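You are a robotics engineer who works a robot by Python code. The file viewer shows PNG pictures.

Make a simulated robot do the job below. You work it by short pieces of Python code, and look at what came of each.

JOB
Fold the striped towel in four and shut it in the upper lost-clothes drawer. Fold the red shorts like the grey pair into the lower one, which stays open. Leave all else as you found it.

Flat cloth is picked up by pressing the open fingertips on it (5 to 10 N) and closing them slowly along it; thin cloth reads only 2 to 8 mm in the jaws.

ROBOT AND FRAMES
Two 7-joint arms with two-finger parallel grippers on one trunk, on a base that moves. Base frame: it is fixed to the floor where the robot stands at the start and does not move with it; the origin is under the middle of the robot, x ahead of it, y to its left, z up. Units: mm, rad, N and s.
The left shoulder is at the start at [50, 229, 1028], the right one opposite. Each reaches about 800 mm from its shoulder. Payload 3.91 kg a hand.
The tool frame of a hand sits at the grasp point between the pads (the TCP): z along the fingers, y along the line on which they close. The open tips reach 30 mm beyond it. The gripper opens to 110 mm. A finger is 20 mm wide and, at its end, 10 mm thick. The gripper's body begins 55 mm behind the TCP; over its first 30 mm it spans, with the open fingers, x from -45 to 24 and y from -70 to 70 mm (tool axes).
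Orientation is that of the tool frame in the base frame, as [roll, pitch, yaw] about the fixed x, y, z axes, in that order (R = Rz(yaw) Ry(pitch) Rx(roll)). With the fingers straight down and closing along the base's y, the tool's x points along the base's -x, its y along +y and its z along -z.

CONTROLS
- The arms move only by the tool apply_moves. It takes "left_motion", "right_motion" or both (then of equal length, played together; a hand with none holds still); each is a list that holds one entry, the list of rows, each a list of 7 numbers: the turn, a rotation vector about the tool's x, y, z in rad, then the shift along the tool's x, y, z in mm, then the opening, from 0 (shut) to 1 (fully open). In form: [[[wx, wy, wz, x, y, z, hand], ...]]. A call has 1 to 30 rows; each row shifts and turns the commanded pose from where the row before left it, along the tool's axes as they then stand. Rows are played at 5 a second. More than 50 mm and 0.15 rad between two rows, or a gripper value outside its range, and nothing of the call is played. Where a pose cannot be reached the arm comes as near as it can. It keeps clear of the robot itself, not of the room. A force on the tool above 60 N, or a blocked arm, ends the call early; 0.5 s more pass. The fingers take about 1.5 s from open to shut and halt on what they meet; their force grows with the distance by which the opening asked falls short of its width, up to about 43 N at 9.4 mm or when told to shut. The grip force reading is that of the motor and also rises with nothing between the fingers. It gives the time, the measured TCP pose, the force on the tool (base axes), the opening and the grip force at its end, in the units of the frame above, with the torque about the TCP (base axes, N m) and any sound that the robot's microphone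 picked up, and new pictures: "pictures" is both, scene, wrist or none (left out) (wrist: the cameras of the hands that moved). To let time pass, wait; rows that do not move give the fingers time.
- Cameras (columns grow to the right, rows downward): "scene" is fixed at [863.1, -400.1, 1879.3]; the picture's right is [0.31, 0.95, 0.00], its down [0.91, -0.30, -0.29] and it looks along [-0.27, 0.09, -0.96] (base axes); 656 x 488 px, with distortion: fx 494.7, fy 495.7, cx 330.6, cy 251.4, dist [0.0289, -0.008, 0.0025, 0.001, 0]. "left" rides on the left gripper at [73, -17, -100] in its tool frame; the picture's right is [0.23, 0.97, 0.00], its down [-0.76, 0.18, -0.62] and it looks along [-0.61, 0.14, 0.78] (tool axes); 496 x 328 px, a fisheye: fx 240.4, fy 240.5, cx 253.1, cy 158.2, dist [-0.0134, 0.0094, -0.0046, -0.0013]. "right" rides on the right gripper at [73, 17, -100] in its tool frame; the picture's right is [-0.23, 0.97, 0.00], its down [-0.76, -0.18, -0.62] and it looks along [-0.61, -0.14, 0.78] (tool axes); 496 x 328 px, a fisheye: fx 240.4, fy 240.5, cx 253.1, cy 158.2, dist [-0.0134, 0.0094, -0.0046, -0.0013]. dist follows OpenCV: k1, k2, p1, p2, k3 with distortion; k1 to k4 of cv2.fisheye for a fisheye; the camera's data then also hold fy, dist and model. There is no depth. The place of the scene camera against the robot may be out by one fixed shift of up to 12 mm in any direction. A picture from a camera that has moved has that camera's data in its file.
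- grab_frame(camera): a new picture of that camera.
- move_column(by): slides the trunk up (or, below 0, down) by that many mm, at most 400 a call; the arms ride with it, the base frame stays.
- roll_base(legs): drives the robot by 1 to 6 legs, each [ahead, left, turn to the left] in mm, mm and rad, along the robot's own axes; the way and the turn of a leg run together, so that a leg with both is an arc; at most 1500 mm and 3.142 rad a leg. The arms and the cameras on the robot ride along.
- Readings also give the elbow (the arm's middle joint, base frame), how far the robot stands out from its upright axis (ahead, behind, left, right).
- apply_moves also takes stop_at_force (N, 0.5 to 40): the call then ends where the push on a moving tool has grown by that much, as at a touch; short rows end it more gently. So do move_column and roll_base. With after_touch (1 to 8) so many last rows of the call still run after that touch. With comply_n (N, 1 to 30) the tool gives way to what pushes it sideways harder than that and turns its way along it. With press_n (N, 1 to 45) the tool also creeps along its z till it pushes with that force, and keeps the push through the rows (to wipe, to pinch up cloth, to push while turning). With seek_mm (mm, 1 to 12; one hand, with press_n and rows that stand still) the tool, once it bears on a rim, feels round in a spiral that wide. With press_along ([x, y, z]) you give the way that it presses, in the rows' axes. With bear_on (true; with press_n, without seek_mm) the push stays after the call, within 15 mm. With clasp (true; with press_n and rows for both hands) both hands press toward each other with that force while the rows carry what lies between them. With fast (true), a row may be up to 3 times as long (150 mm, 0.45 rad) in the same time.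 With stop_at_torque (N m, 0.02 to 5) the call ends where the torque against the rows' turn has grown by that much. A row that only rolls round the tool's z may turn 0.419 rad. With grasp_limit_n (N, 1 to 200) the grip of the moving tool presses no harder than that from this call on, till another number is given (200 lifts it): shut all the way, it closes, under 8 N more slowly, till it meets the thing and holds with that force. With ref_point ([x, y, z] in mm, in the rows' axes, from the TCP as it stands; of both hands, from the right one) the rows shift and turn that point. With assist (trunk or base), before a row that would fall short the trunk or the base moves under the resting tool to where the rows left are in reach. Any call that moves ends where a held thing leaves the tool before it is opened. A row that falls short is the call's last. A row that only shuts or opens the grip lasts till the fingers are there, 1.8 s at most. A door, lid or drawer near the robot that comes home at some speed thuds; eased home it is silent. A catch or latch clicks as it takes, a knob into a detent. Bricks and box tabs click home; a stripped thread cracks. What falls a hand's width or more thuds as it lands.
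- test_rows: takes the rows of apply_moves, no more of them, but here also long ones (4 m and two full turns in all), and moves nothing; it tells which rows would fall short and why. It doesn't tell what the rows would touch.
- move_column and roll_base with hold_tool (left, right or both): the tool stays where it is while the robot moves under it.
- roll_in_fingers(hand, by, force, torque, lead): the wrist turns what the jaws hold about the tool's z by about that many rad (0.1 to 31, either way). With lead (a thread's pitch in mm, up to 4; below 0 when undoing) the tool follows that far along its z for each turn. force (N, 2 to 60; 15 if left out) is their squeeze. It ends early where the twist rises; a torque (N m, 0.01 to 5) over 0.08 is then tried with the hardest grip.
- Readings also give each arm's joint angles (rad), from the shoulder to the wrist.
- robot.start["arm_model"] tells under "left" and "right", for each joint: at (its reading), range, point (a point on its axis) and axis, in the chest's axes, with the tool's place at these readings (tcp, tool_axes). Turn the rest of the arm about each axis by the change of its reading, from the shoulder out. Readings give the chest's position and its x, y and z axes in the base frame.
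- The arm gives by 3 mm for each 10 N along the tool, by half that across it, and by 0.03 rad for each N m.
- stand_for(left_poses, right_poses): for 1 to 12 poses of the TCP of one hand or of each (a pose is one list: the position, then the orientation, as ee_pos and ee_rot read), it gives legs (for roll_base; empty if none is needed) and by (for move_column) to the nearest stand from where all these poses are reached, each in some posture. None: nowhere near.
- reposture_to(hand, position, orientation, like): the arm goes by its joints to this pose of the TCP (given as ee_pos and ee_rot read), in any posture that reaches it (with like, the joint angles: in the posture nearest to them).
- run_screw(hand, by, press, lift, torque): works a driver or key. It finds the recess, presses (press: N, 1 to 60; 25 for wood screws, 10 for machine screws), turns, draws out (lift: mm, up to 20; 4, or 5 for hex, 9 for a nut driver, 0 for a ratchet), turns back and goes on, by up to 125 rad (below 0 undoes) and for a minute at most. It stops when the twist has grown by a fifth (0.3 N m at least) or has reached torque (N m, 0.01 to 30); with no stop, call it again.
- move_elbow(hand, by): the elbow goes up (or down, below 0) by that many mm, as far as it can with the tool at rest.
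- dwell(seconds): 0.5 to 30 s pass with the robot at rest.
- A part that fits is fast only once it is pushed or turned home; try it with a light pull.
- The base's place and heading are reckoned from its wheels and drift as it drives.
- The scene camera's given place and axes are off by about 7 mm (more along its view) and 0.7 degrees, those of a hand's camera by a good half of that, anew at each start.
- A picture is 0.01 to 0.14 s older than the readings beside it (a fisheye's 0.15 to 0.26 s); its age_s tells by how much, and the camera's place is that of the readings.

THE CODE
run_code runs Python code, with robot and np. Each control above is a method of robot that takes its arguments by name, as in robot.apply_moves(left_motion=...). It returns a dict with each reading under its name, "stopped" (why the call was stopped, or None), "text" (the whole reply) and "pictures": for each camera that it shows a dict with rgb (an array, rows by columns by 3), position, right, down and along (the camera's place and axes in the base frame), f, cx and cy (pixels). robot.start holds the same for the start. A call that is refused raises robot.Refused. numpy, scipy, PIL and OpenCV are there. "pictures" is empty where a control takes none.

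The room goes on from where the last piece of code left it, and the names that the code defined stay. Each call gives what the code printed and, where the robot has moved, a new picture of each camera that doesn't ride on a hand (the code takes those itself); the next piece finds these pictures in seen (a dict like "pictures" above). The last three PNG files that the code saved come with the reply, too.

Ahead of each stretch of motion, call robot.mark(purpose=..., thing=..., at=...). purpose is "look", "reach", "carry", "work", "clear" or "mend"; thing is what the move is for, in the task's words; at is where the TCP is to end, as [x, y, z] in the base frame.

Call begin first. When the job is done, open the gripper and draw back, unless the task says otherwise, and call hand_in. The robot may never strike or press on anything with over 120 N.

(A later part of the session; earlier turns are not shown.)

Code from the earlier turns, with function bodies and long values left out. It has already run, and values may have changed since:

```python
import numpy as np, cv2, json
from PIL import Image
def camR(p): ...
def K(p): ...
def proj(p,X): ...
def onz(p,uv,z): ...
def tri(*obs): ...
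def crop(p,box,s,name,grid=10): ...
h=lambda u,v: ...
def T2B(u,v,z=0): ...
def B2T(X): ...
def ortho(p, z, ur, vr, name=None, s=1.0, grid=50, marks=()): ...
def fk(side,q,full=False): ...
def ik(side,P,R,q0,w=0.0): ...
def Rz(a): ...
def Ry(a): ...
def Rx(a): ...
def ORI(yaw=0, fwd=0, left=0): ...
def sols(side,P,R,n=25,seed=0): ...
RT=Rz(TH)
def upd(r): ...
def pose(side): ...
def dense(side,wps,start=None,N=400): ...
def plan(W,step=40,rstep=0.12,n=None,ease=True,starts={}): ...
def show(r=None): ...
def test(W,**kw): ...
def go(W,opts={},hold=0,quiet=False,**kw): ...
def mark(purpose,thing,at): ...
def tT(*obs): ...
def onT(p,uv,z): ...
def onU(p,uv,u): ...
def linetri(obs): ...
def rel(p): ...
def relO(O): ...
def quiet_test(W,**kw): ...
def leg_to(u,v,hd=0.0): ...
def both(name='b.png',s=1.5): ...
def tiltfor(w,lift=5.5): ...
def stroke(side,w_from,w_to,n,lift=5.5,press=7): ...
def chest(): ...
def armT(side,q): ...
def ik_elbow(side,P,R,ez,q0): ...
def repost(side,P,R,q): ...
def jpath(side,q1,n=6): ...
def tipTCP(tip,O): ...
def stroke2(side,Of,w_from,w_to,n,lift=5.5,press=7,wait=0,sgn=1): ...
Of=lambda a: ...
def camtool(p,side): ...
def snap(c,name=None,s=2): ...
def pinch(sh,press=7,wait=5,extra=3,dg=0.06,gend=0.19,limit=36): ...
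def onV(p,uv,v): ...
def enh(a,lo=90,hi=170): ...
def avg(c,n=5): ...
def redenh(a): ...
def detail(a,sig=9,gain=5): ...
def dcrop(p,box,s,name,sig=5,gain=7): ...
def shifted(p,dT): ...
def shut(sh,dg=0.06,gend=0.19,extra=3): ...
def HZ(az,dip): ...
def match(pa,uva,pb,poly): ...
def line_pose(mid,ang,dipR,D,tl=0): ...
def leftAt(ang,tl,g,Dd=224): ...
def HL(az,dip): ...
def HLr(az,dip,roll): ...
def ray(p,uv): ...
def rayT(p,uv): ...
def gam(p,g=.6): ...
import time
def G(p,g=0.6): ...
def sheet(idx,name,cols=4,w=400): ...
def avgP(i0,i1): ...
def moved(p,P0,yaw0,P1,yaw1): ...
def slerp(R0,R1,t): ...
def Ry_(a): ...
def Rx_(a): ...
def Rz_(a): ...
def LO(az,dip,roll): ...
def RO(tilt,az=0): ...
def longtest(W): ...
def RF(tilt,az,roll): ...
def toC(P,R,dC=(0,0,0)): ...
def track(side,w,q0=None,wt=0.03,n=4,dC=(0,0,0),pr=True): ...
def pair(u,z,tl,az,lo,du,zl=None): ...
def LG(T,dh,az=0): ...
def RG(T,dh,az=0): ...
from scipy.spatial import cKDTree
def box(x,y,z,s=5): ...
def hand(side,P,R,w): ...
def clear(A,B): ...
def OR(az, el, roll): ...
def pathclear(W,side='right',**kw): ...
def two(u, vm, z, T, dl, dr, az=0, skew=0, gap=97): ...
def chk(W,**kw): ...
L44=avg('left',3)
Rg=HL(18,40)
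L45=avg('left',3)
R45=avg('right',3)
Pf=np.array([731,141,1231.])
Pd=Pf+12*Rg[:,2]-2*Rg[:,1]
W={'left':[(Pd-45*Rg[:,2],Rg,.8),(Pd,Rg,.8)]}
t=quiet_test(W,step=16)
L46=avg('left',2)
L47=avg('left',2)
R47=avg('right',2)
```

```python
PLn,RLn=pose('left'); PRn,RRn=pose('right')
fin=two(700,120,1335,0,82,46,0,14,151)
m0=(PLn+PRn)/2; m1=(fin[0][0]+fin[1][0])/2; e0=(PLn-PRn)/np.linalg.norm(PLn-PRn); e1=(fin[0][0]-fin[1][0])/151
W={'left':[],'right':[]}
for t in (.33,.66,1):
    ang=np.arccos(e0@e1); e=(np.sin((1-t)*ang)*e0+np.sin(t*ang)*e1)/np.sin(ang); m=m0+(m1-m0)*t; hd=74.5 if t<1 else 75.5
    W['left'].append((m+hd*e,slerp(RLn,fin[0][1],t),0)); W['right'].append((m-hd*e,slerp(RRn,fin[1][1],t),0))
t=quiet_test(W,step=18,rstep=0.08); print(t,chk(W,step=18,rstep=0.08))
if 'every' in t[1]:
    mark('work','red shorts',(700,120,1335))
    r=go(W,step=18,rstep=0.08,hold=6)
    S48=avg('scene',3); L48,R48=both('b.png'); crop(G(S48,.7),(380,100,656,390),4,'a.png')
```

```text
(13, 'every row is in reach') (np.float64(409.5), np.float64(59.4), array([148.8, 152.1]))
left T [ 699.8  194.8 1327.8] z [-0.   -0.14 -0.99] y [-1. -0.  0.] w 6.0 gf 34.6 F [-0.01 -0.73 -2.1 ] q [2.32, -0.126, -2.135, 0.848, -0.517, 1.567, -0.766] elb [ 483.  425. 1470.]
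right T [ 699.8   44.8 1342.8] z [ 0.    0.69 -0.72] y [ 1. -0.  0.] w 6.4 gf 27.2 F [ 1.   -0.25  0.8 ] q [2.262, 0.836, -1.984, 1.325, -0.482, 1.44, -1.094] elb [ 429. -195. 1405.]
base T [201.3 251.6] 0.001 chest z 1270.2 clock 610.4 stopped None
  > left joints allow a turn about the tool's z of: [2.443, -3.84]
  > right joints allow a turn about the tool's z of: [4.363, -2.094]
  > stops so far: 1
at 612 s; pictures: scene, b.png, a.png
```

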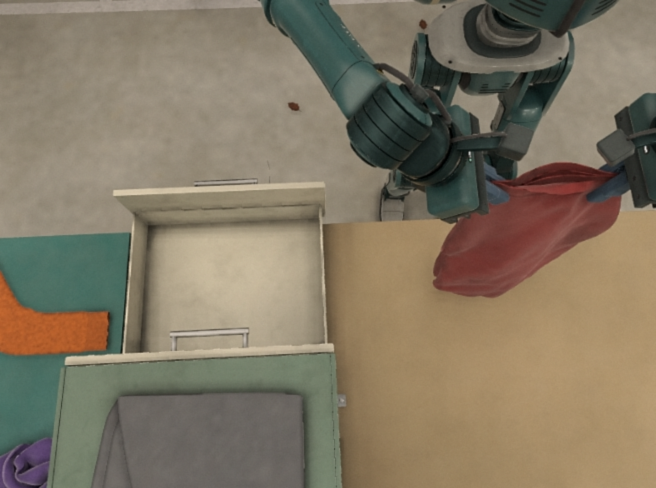

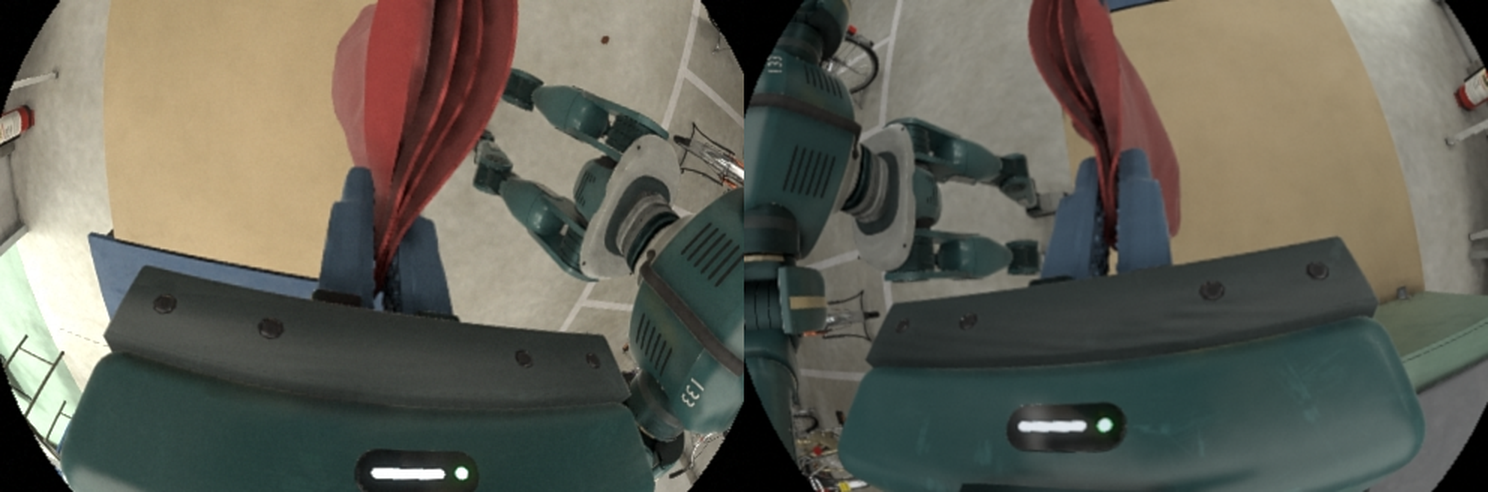

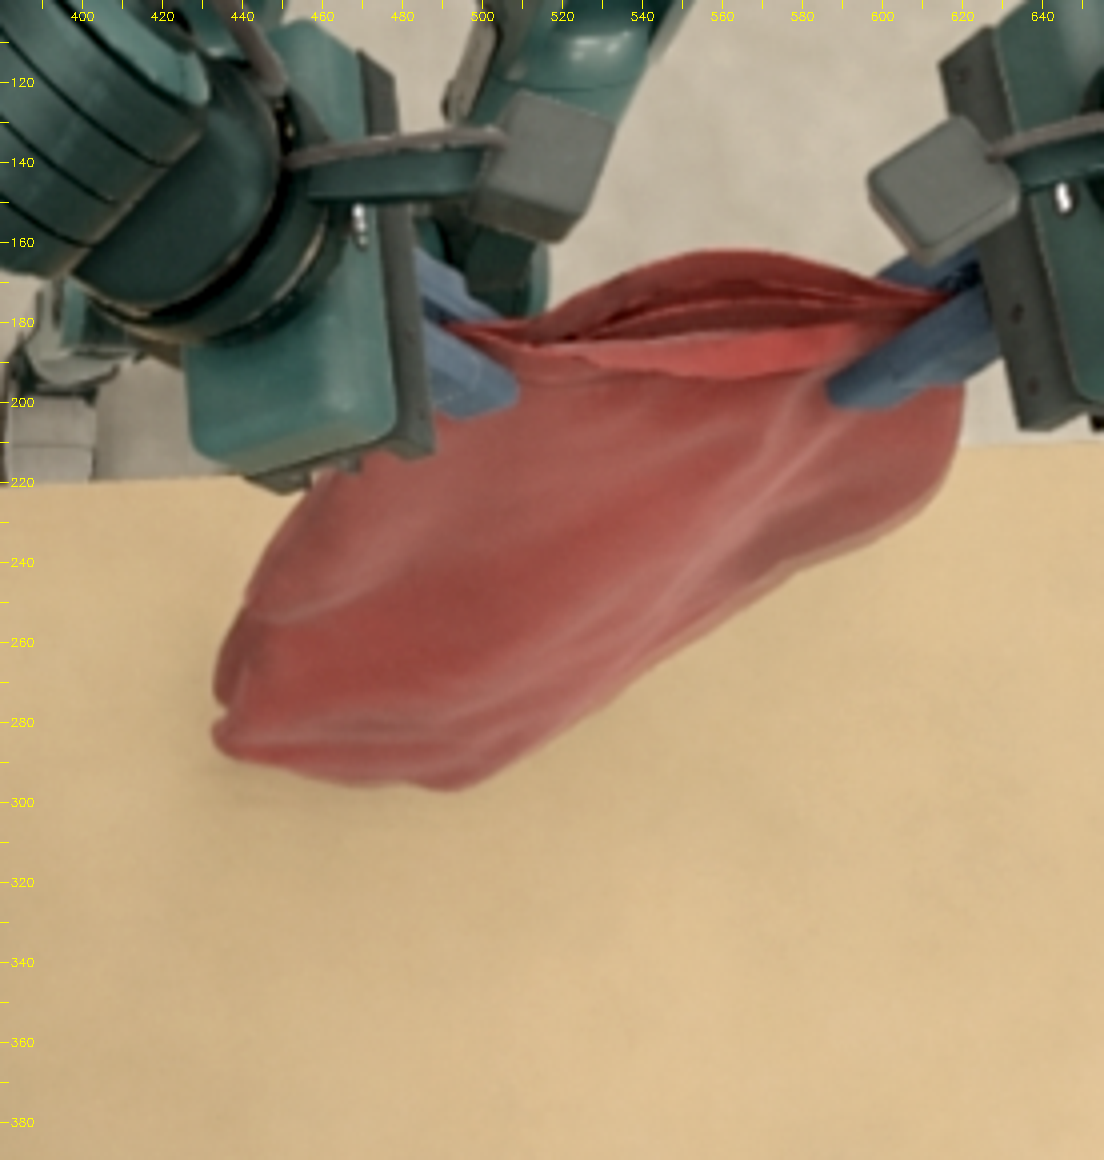

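```python
def front(p,u0,vr,zr,name,s=1.5,g=.7):
    zs=np.arange(zr[1],zr[0],-1/s); vs=np.arange(vr[1],vr[0],-1/s); V,Z=np.meshgrid(vs,zs)
    X=np.stack([np.full_like(V,u0),V,Z],-1).reshape(-1,3)@RT.T
    uv=proj(p,X).reshape(V.shape+(2,)).astype(np.float32)
    a=cv2.remap(np.ascontiguousarray(G(p,g)['rgb']),uv[...,0],uv[...,1],cv2.INTER_CUBIC)
    for z in range(int(np.ceil(zr[0]/50))*50,zr[1],50): cv2.putText(a,str(z),(2,int((zr[1]-z)*s)+4),0,.4,(255,255,0),1)
    for v in range(int(np.ceil(vr[0]/50))*50,vr[1],50): cv2.putText(a,str(v),(int((vr[1]-v)*s)-12,12),0,.4,(255,255,0),1)
    Image.fromarray(a).save(name)
S48=avg('scene',6)
front(S48,708,(-60,380),(760,1400),'a.png')
dcrop(S48,(420,150,640,310),5,'b.png',sig=5,gain=6)
```

```text
at 612 s; pictures: a.png, b.png
```

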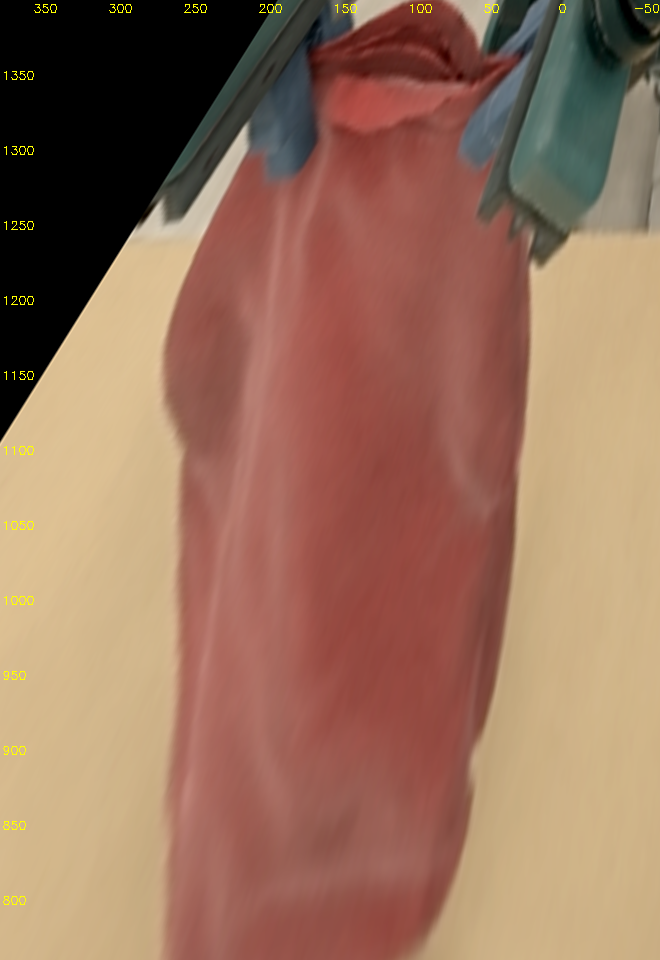

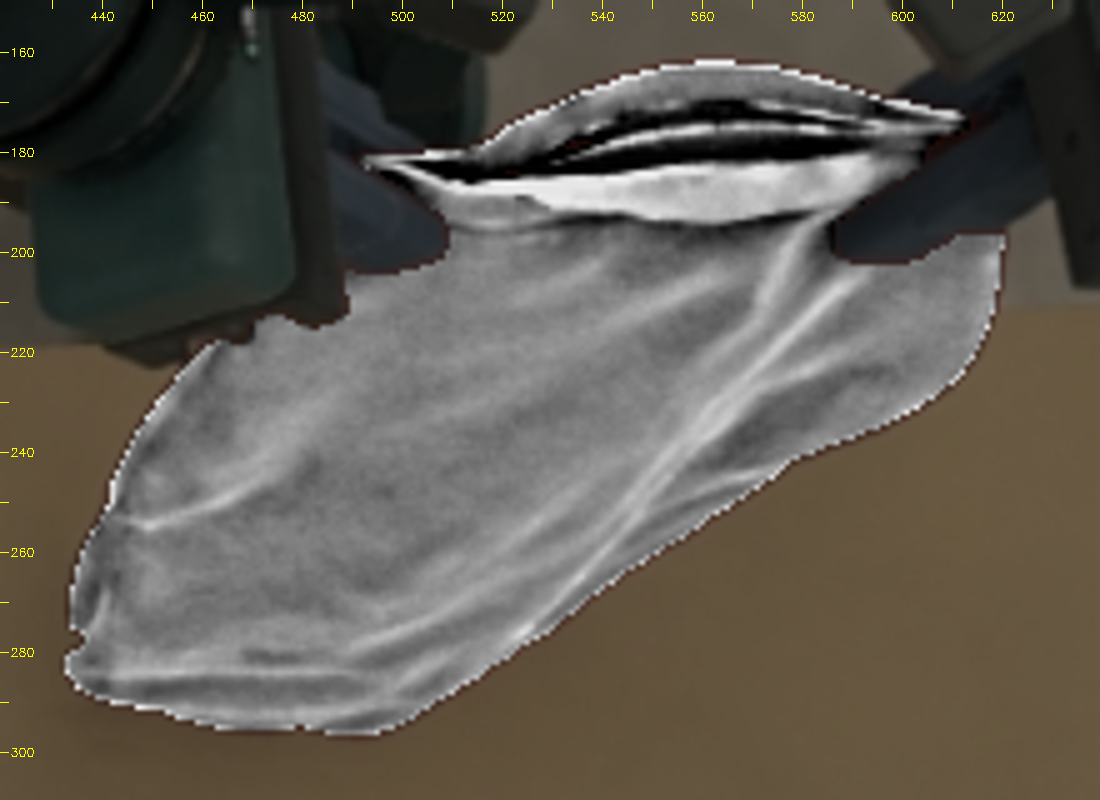

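```python
fin=two(660,185,1415,8,76,60,0,10,156)
W={'left':[fin[0]],'right':[fin[1]]}
t=quiet_test(W,step=18,rstep=0.06); print(t,chk(W,step=18,rstep=0.06))
if 'every' in t[1]:
    mark('carry','red shorts',(720,-397,1415))
    r=go(W,step=18,rstep=0.06)
    r=upd(robot.roll_base(legs=[leg_to(255,-330,0)])); show(r)
    S49=avg('scene',3); L49,R49=both('b.png')
```

```text
(9, 'every row is in reach') (np.float64(509.4), np.float64(49.2), array([150.7, 156. ]))
left T [ 660.8  262.1 1409.5] z [ 0.13 -0.24 -0.96] y [-0.99  0.01 -0.14] w 6.0 gf 34.6 F [ 0.36 -4.77 -2.8 ] q [2.564, 0.164, -2.096, 1.173, -0.517, 1.482, -0.768] elb [ 429.  514. 1523.]
right T [ 659.2  107.9 1420.7] z [ 0.11  0.51 -0.85] y [0.99 0.   0.13] w 6.4 gf 27.6 F [0.44 3.33 1.5 ] q [2.501, 0.661, -1.972, 1.379, -0.579, 1.471, -0.881] elb [ 411. -152. 1471.]
base T [201.3 251.6] 0.001 chest z 1270.2 clock 614.5 stopped None
  > left joints allow a turn about the tool's z of: [2.443, -4.014]
  > right joints allow a turn about the tool's z of: [4.189, -2.269]
  > stops so far: 1
left T [ 708.6 -310.9 1409.7] z [ 0.13 -0.23 -0.96] y [-0.99  0.   -0.14] w 6.0 gf 34.4 F [ 0.35 -4.36 -2.7 ] q [2.564, 0.162, -2.096, 1.171, -0.517, 1.482, -0.768] elb [ 476.  -58. 1523.]
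right T [ 707.3 -464.9 1420.4] z [ 0.12  0.5  -0.86] y [0.99 0.01 0.14] w 6.4 gf 27.5 F [0.18 3.16 1.4 ] q [2.505, 0.661, -1.972, 1.384, -0.586, 1.47, -0.883] elb [ 461. -726. 1471.]
base T [ 251.9 -322.2] 0.005 chest z 1270.1 clock 620.1 stopped None
  > stops so far: 1
at 622 s; pictures: scene, b.png
```

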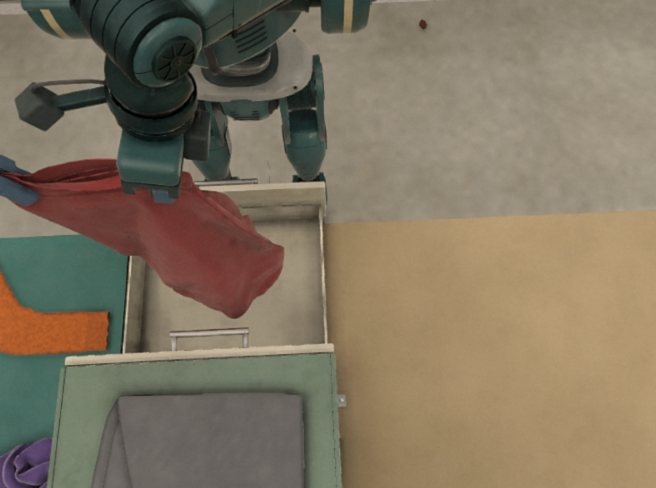

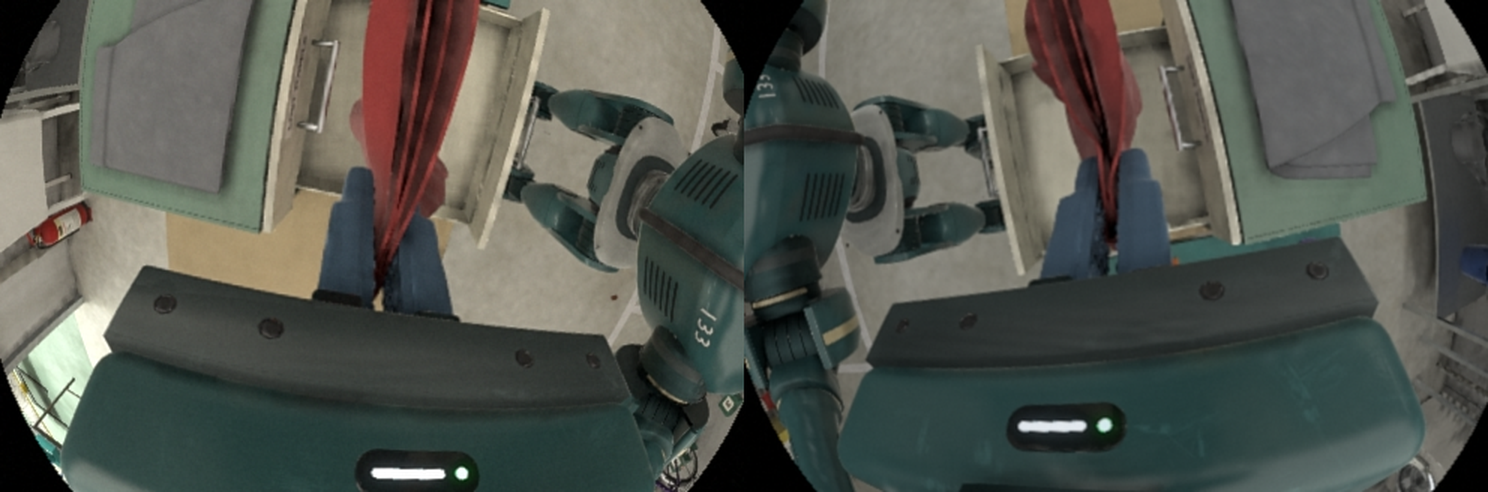

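```python
time.sleep(1.5)
S49=avg('scene',6); L49=avg('left',5); R49=avg('right',5)
dcrop(S49,(0,140,340,360),3,'a.png',sig=5,gain=6)
crop(G(L49,.8),(170,0,390,180),5,'b.png'); crop(G(R49,.8),(130,0,350,200),5,'c.png')
```

```text
at 623 s; pictures: a.png, b.png, c.png
```

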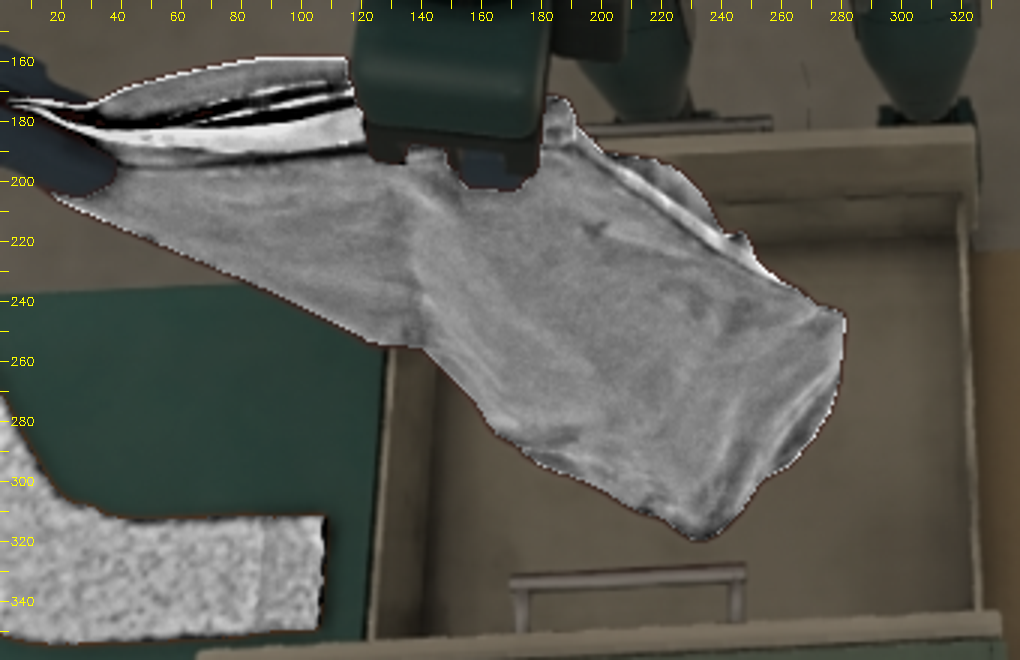

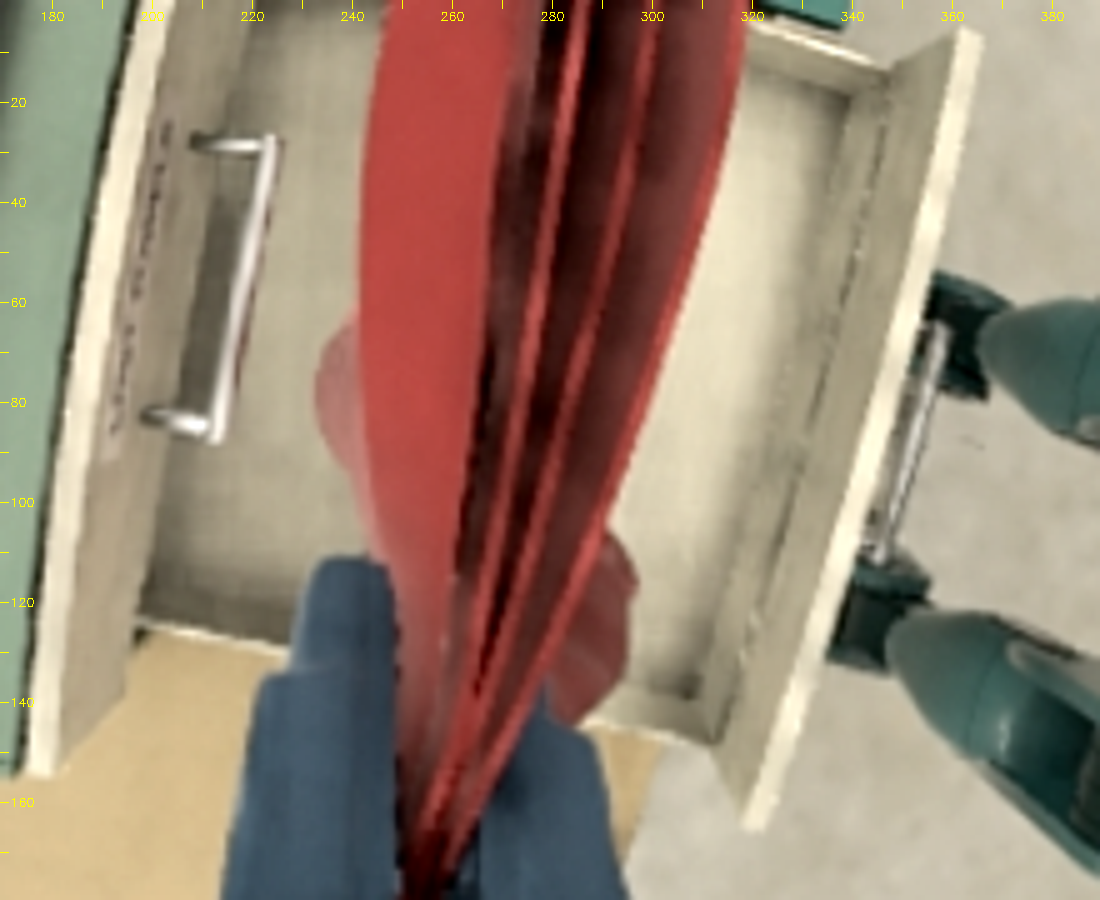

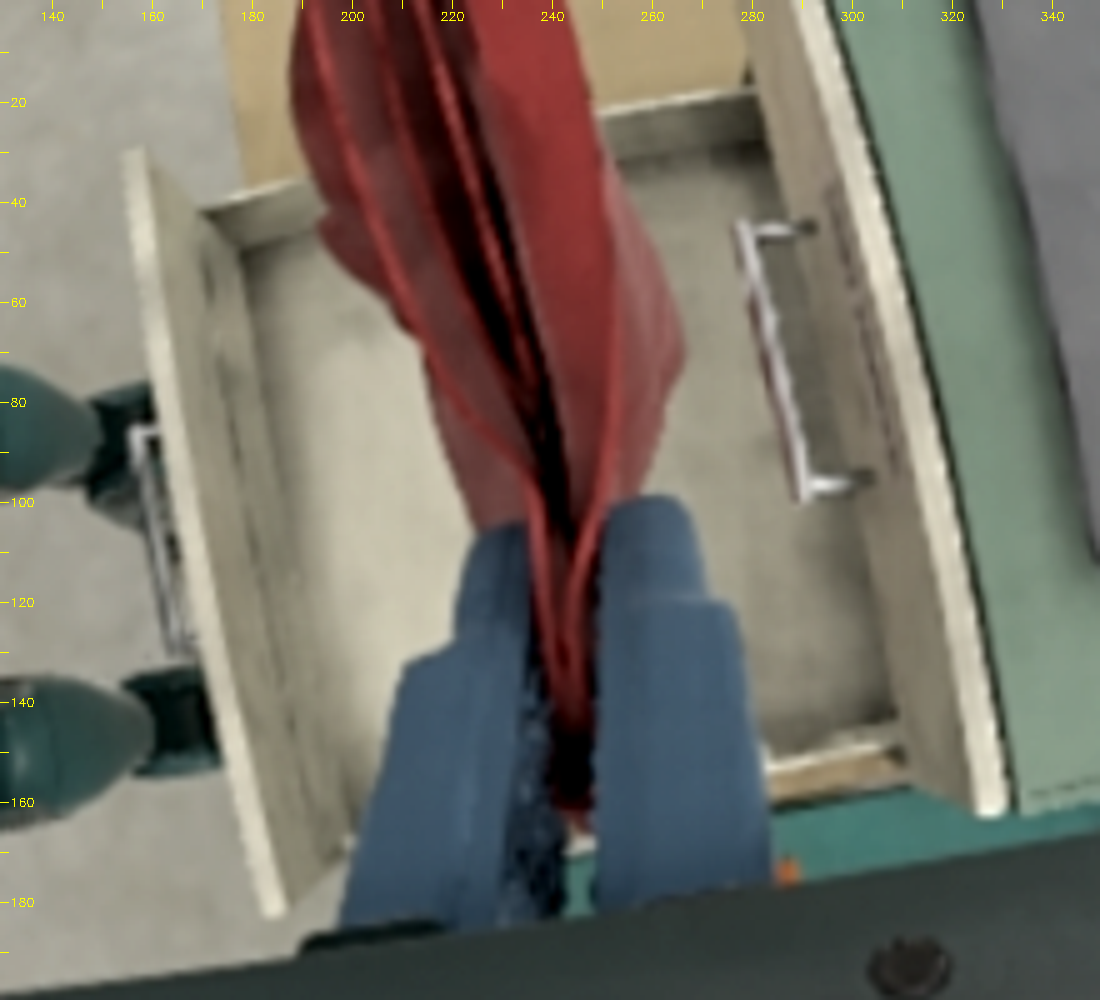

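```python
pts={'handle L':((L49,(213,86)),(R49,(278,45))),'handle R':((L49,(223,28)),(R49,(290,98))),
'panel L inner top':((L49,(317,165)),(R49,(158,30))),'panel R inner top':((L49,(360,6)),(R49,(187,182))),
'wall L front top':((L49,(312,148)),(R49,(170,42))),'floor L front':((L49,(309,139)),(R49,(178,50))),
'wall R front top':((L49,(347,14)),(R49,(199,168))),
'upper L top front':((L49,(181,154)),(S49,(333,344))),'upper R top front':((R49,(325,162)),(S49,(65,358)))}
for k,v in pts.items(): print(k,tT(*v))
print('S handle',tT((L49,(213,86)),(R49,(278,45)),(S49,(248,330))),tT((L49,(223,28)),(R49,(290,98)),(S49,(170,334))))
print('floor R front',tT((L49,(339,19)),(S49,(148,226))),'floor L front',tT((L49,(309,139)),(R49,(178,50)),(S49,(319,220))))
print('wall L',tT((L49,(312,148)),(R49,(170,42)),(S49,(321,204))),'wall R',tT((L49,(347,14)),(S49,(133,211))))
print('bulge',tT((R49,(266,70)),(S49,(234,319))),tT((L49,(233,78)),(S49,(234,319))))
print('outer',tT((L49,(296,115)),(R49,(193,45))),tT((R49,(193,45)),(S49,(281,245))))
q=G(S49,.8); crop(q,(100,170,340,370),4,'a.png')
```

```text
handle L (array([ 816.2, -279.7, 1021.9]), [4.3, 4.3])
handle R (array([ 819.5, -406. , 1019.5]), [5.5, 5.5])
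panel L inner top (array([503. , -99.7, 878.4]), [6.1, 6.1])
panel R inner top (array([ 521.9, -567.7,  911.3]), [6.3, 6.3])
wall L front top (array([ 523.8, -132.7,  833.3]), [5.3, 5.3])
floor L front (array([ 522.4, -131.4,  741.4]), [3.0, 3.0])
wall R front top (array([ 550.6, -539.8,  882.3]), [0.6, 0.6])
upper L top front (array([ 850.2, -148.8, 1101.5]), [5.4, 5.4])
upper R top front (array([ 849.6, -553.7, 1104.4]), [8.5, 8.5])
S handle (array([ 813.6, -288. , 1045.8]), [5.3, 6.2, 6.7]) (array([ 814.4, -410.2, 1057.5]), [8.6, 7.8, 10.1])
floor R front (array([ 583.6, -506.1,  942.5]), [3.6, 3.6]) floor L front (array([ 545.7, -164.6,  832.9]), [6.2, 5.8, 4.3])
wall L (array([ 541.6, -160.3,  903.8]), [7.4, 5.8, 1.7]) wall R (array([ 592.5, -496.7, 1045.1]), [3.1, 3.1])
bulge (array([ 782.7, -327.3,  973.8]), [4.6, 4.6]) (array([ 788.2, -312.4, 1027.2]), [10.4, 10.4])
outer (array([ 642.2, -276.5, 1109.7]), [5.6, 5.6]) (array([ 634.8, -234.9,  988.8]), [18.9, 18.9])
at 623 s; pictures: a.png
```

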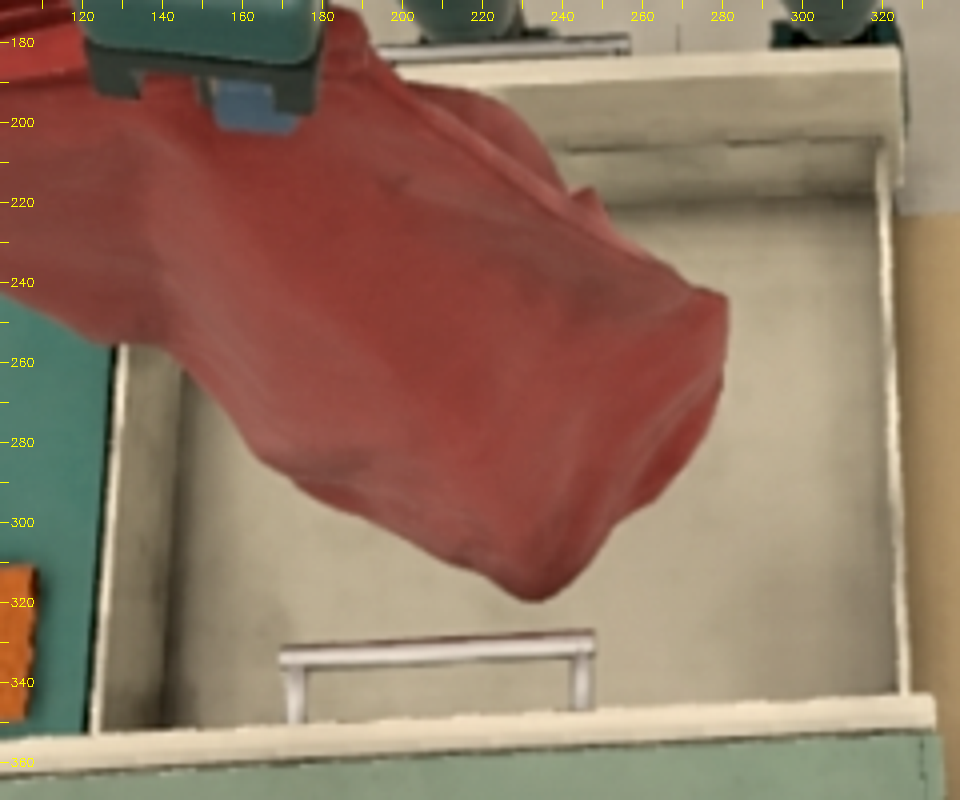

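```python
fin=two(705,-385,1410,3,86,50,0,27,154)
W={'left':[fin[0]],'right':[fin[1]]}
t=quiet_test(W,step=6,rstep=0.04); print(t,chk(W,step=6,rstep=0.04))
if 'every' in t[1]:
    mark('work','red shorts',(705,-385,1410))
    r=go(W,step=6,rstep=0.04,hold=8)
    S50=avg('scene',4); L50=avg('left',3); R50=avg('right',3)
    dcrop(S50,(0,140,340,360),3,'a.png',sig=5,gain=6)
    crop(G(L50,.8),(170,0,390,180),4,'b.png'); crop(G(R50,.8),(130,0,350,200),4,'c.png')
```

```text
(7, 'every row is in reach') (np.float64(639.6), np.float64(48.6), array([153.9, 154.4]))
left T [ 705.5 -308.  1396.4] z [ 0.05 -0.08 -1.  ] y [-1.    0.   -0.05] w 6.0 gf 34.4 F [ 0.32 -1.57 -1.  ] q [2.532, 0.061, -2.124, 1.07, -0.532, 1.648, -0.766] elb [ 485.  -89. 1519.]
right T [ 704.8 -459.6 1423.4] z [ 0.04  0.64 -0.77] y [ 1.   -0.    0.05] w 6.4 gf 27.2 F [ 0.86  0.65 -0.4 ] q [2.438, 0.712, -1.925, 1.375, -0.478, 1.442, -0.867] elb [ 468. -738. 1454.]
base T [ 251.9 -322. ] 0.005 chest z 1270.0 clock 626.1 stopped None
  > left joints allow a turn about the tool's z of: [2.443, -4.014]
  > right joints allow a turn about the tool's z of: [4.189, -2.443]
  > stops so far: 1
at 626 s; pictures: scene, a.png, b.png, c.png
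```

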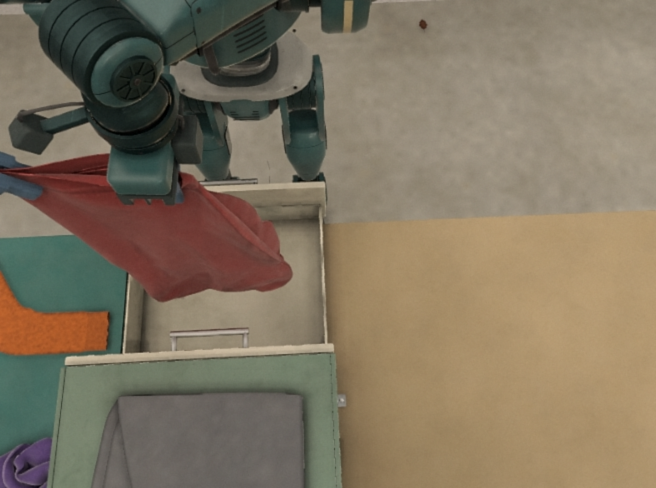

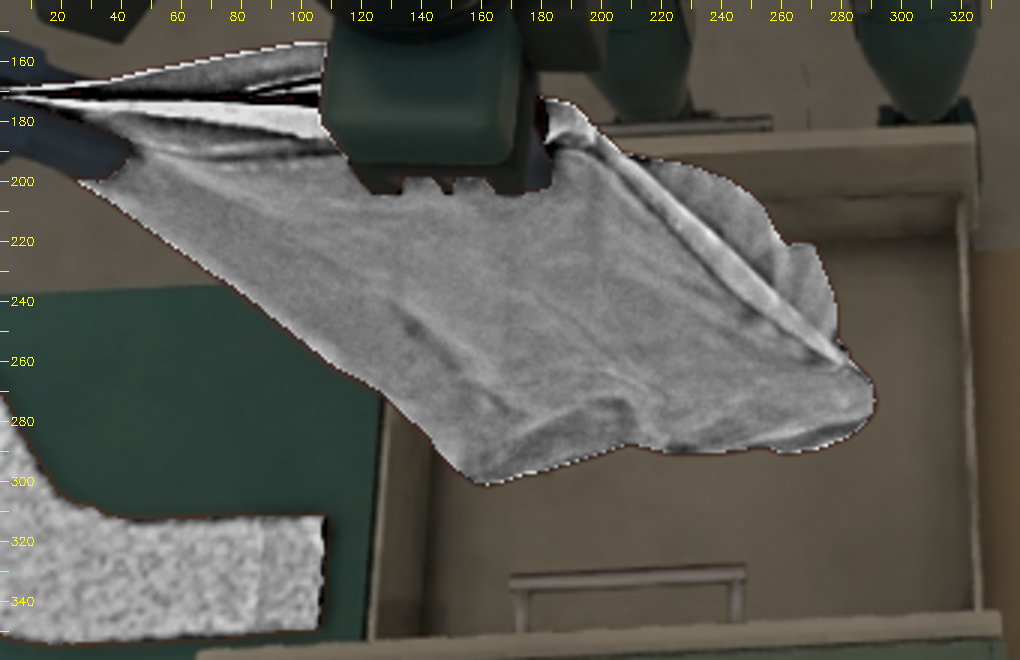

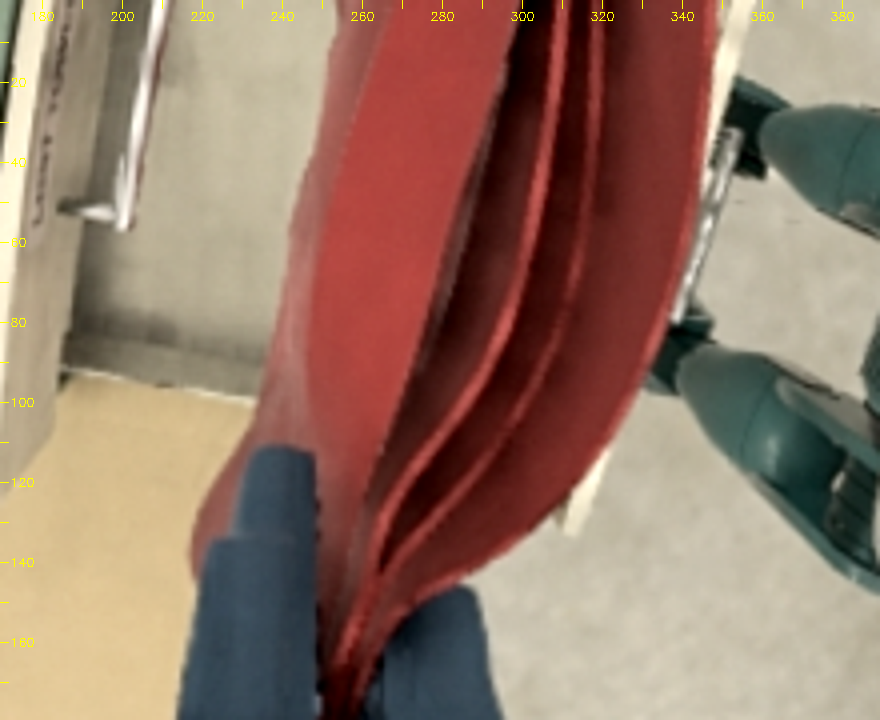

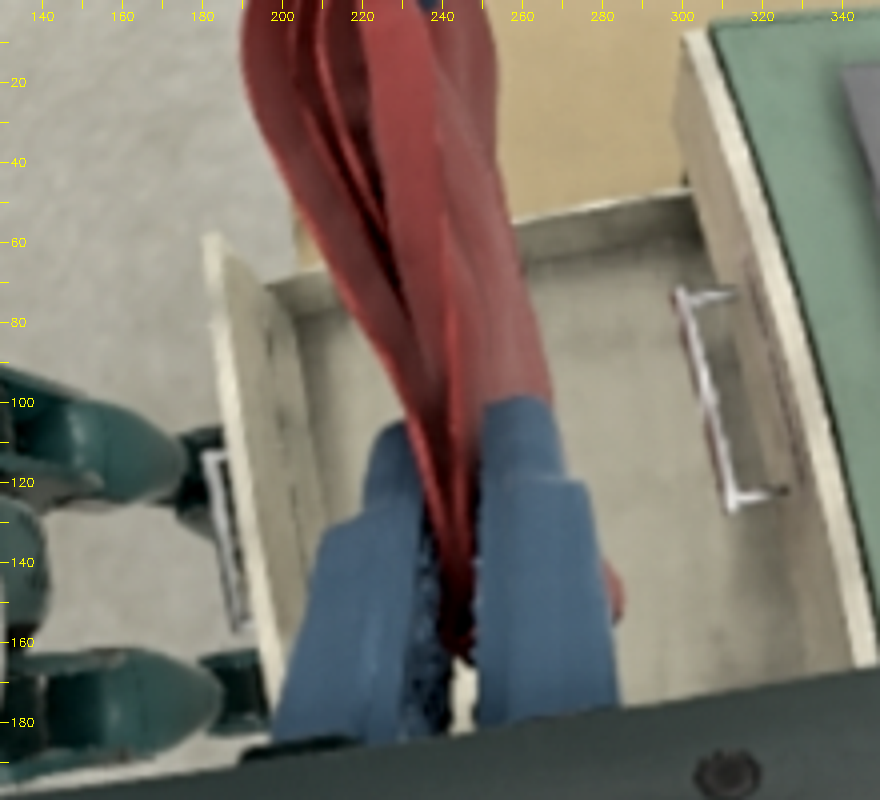

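```python
time.sleep(1.0)
S50=avg('scene',6)
front(S50,716,(-560,-150),(800,1450),'a.png',1.5)
for uv in [(162,300),(290,272),(125,270),(110,262),(275,222),(250,203)]:
    o,d_=rayT(S50,uv); print(uv,[np.round(o+(z-o[2])/d_[2]*d_) for z in (960,1000,1100,1200)])
print(tT((R50,(284,150)),(S50,(162,300))))
```

```text
(162, 300) [array([ 741., -468.,  960.]), array([ 750., -454., 1000.]), array([ 771., -421., 1100.]), array([ 793., -387., 1200.])]
(290, 272) [array([ 700., -226.,  960.]), array([ 710., -223., 1000.]), array([ 736., -216., 1100.]), array([ 762., -209., 1200.])]
(125, 270) [array([ 680., -541.,  960.]), array([ 691., -524., 1000.]), array([ 719., -483., 1100.]), array([ 747., -442., 1200.])]
(110, 262) [array([ 662., -571.,  960.]), array([ 674., -553., 1000.]), array([ 704., -508., 1100.]), array([ 734., -463., 1200.])]
(275, 222) [array([ 596., -253.,  960.]), array([ 611., -249., 1000.]), array([ 648., -239., 1100.]), array([ 686., -229., 1200.])]
(250, 203) [array([ 554., -303.,  960.]), array([ 570., -296., 1000.]), array([ 612., -281., 1100.]), array([ 654., -265., 1200.])]
(array([ 745.7, -450.8, 1001.3]), [5.5, 5.5])
at 626 s; pictures: a.png
```

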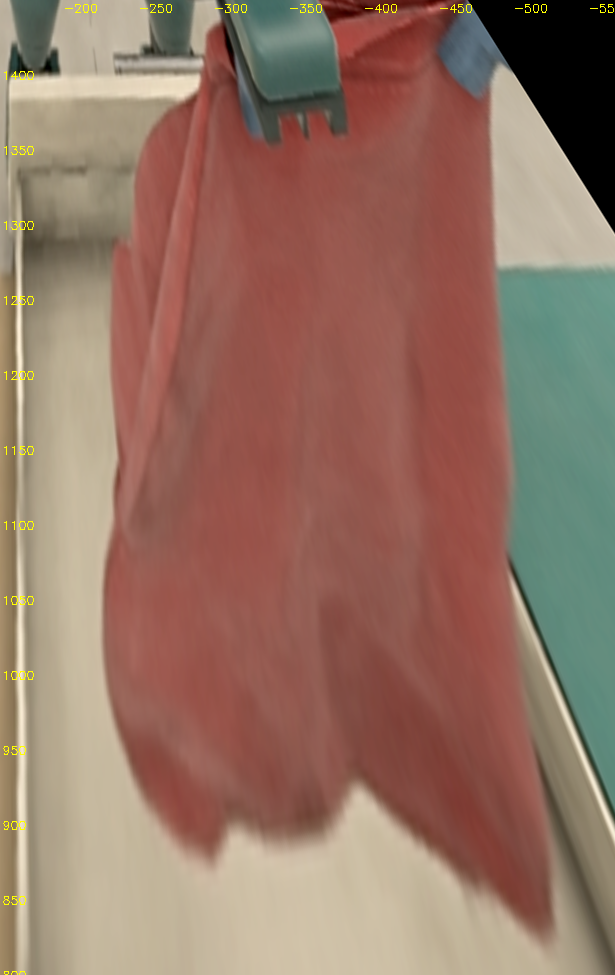

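```python
for nm,uv,z in [('R wall top',(129.5,270),903),('R wall top',(124.5,345),903),('R floor',(143,275),828),('R floor',(140,345),828),('L wall top',(321.5,250),903),('L wall top',(325,335),903),('front floor',(300,220),828),('front inner top',(300,205),903),('panel top inner',(300,188.5),965),('panel top outer',(300,182),965),('handle',(248,330),1035),('handle',(170,334),1035),('upper front',(300,344),1100)]:
    print(nm,onT(S50,uv,z))
for s_ in ('left','right'):
    P,R=pose(s_); print(s_,np.round(proj(S50,RT@(P+R@np.array([0,8 if s_=='right' else -8,30]))),1))
crop(G(S50,.8),(0,150,120,230),8,'a.png')
print(tT((L50,(200,56)),(R50,(300,72)),(L49,(213,86)),(R49,(278,45))), tT((R50,(312,126)),(L49,(223,28)),(R49,(290,98))))
print('wall L back',tT((L50,(186,91)),(R50,(302,47)),(S50,(326,343))))
```

```text
R wall top [ 664.  -555.5  903. ]
R wall top [ 814.  -554.4  903. ]
R floor [ 655.8 -555.9  828. ]
R floor [ 806.2 -552.6  828. ]
L wall top [ 641.3 -164.3  903. ]
L wall top [ 814.9 -165.   903. ]
front floor [ 545.4 -210.1  828. ]
front inner top [ 539.6 -205.5  903. ]
panel top inner [ 529.4 -201.5  965. ]
panel top outer [ 515.2 -201.1  965. ]
handle [ 816.6 -294.6 1035. ]
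handle [ 816.5 -426.1 1035. ]
upper front [ 851.6 -203.5 1100. ]
left [[186.3 198.7]]
right [[ 51.3 190.8]]
(array([ 815.3, -279.1, 1026.3]), [4.5, 3.5, 4.2, 4.9]) (array([ 816.5, -406.4, 1022.2]), [4.6, 7.8, 3.2])
wall L back (array([ 846.5, -170.8,  955.8]), [9.0, 8.9, 12.5])
at 626 s; pictures: a.png
```

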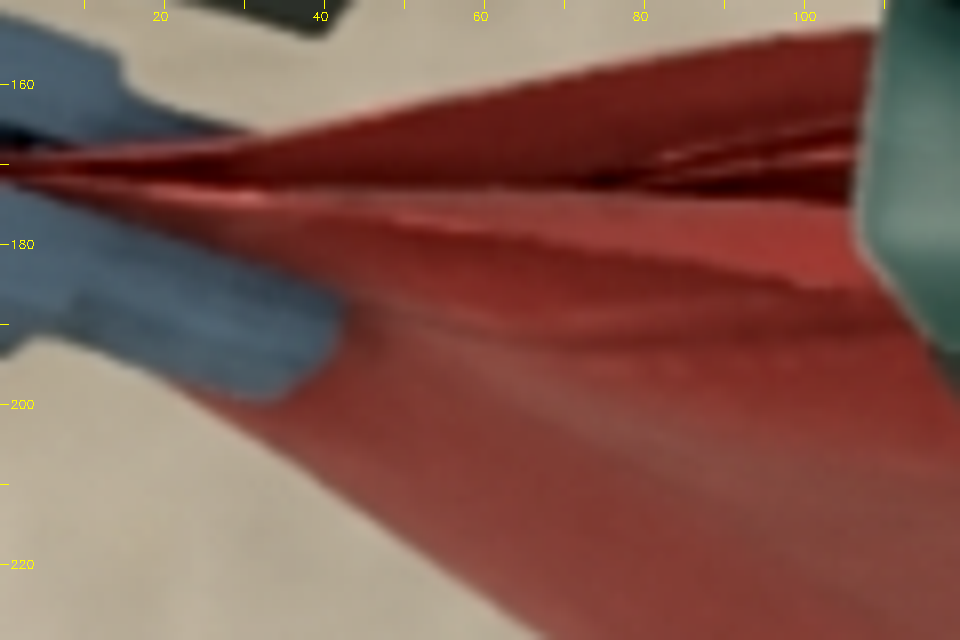

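```python
OB={'rwall':box((530,850),(-547,-539),(828,905),5),'lwall':box((530,850),(-153,-145),(828,905),5),'fwall':box((530,543),(-545,-147),(828,905),5),'panel':box((514,530),(-562,-138),(810,967),5),
    'upper':box((850,868),(-560,-138),(968,1103),5),'handle':box((810,850),(-414,-274),(1016,1037),4)}
OT={k:cKDTree(v) for k,v in OB.items()}
def hand2(side,P,R,w):
    h_=hand(side,P,R,w); h_['back']=np.array(P)+box((-68,-40),(-22,22),(-135,-92))@R.T; h_['wrist']=np.array(P)+box((-48,48),(-48,48),(-235,-110),8)@R.T; return h_
def dchk(W,w=7,**kw):
    rows,ps=plan(W,**kw); out={}
    for s_ in ps:
        for P_,R_ in zip(ps[s_][0],ps[s_][1]):
            for kh,pt in hand2(s_,P_,R_,w).items():
                for k,t_ in OT.items():
                    d_=float(t_.query(pt,distance_upper_bound=60)[0].min())
                    if d_<out.get((s_,k),(60,))[0]: out[(s_,k)]=(round(d_,1),kh,np.round(P_).tolist())
    return sorted(out.items(),key=lambda x:x[1][0])[:4]
def tz(u,z,phi,T=5,dl=86,dr=50,az=0,sk=30,gap=154,vm=-381):
    d_=np.array([np.sin(np.radians(phi)),0,-np.cos(np.radians(phi))]); m=np.array([u,vm,z],float); h_=np.sqrt(gap**2-sk**2)/2; e=np.array([0,1.,0])
    return (m+h_*e+sk/2*d_,LG(T,dl,az),0),(m-h_*e-sk/2*d_,RG(T,dr,az),0)
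def WW(pts): return {'left':[p[0] for p in pts],'right':[p[1] for p in pts]}
st0=[tz(785,1298,0,T=10,sk=32)]
ph1=[tz(742,1263,8,12,sk=32),tz(688,1205,12,14,sk=32),tz(628,1128,12,14,sk=30),tz(577,1040,3,8,sk=28)]
ph2=[tz(645,1010,-18,4,84,52,3,27),tz(705,955,-40,6,82,57,6,27),tz(748,908,-60,10,80,61,8,26),tz(768,885,-78,12,78,63,9,26)]
print(longtest(WW(st0+ph1+ph2)))
print(dchk(WW(st0+ph1+ph2),step=30)); print(chk(WW(st0+ph1+ph2),step=30))
```

```text
every row is in reach
[(('right', 'upper'), (3.0, 'body', [781.0, -457.0, 888.0])), (('right', 'rwall'), (4.3, 'body', [781.0, -457.0, 888.0])), (('left', 'handle'), (13.6, 'body', [755.0, -305.0, 882.0])), (('right', 'handle'), (24.7, 'cam', [781.0, -457.0, 888.0]))]
(np.float64(282.5), np.float64(36.3), array([153.9, 154. ]))
at 626 s; pictures: scene
```

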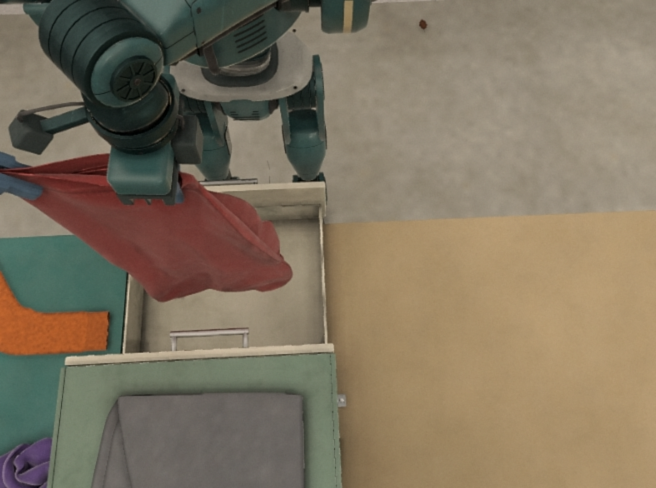

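```python
print(pose('left')[0],pose('right')[0])
both('b.png')
```

```text
[ 705.49 -307.98 1396.4 ] [ 704.76 -459.56 1423.4 ]
at 626 s; pictures: b.png
```

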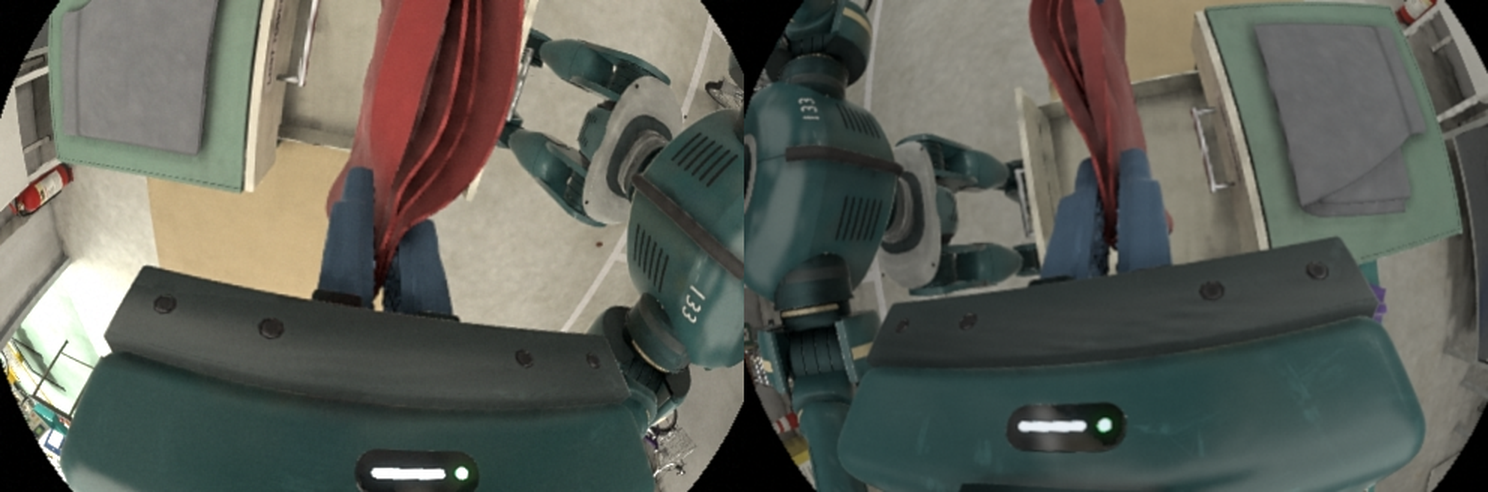

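```python
p=avg('scene',4)
Image.fromarray(G(p,.8)['rgb']).resize((1312,976),Image.LANCZOS).save('s.png')
print({k:(np.round(v.min(0)),np.round(v.max(0))) for k,v in OB.items()})
```

```text
{'rwall': (array([ 530., -547.,  828.]), array([ 850., -539.,  905.])), 'lwall': (array([ 530., -153.,  828.]), array([ 850., -145.,  905.])), 'fwall': (array([ 530., -545.,  828.]), array([ 543., -147.,  905.])), 'panel': (array([ 514., -562.,  810.]), array([ 530., -138.,  967.])), 'upper': (array([ 850., -560.,  968.]), array([ 868., -138., 1103.])), 'handle': (array([ 810., -414., 1016.]), array([ 850., -274., 1037.]))}
at 626 s; pictures: s.png
```

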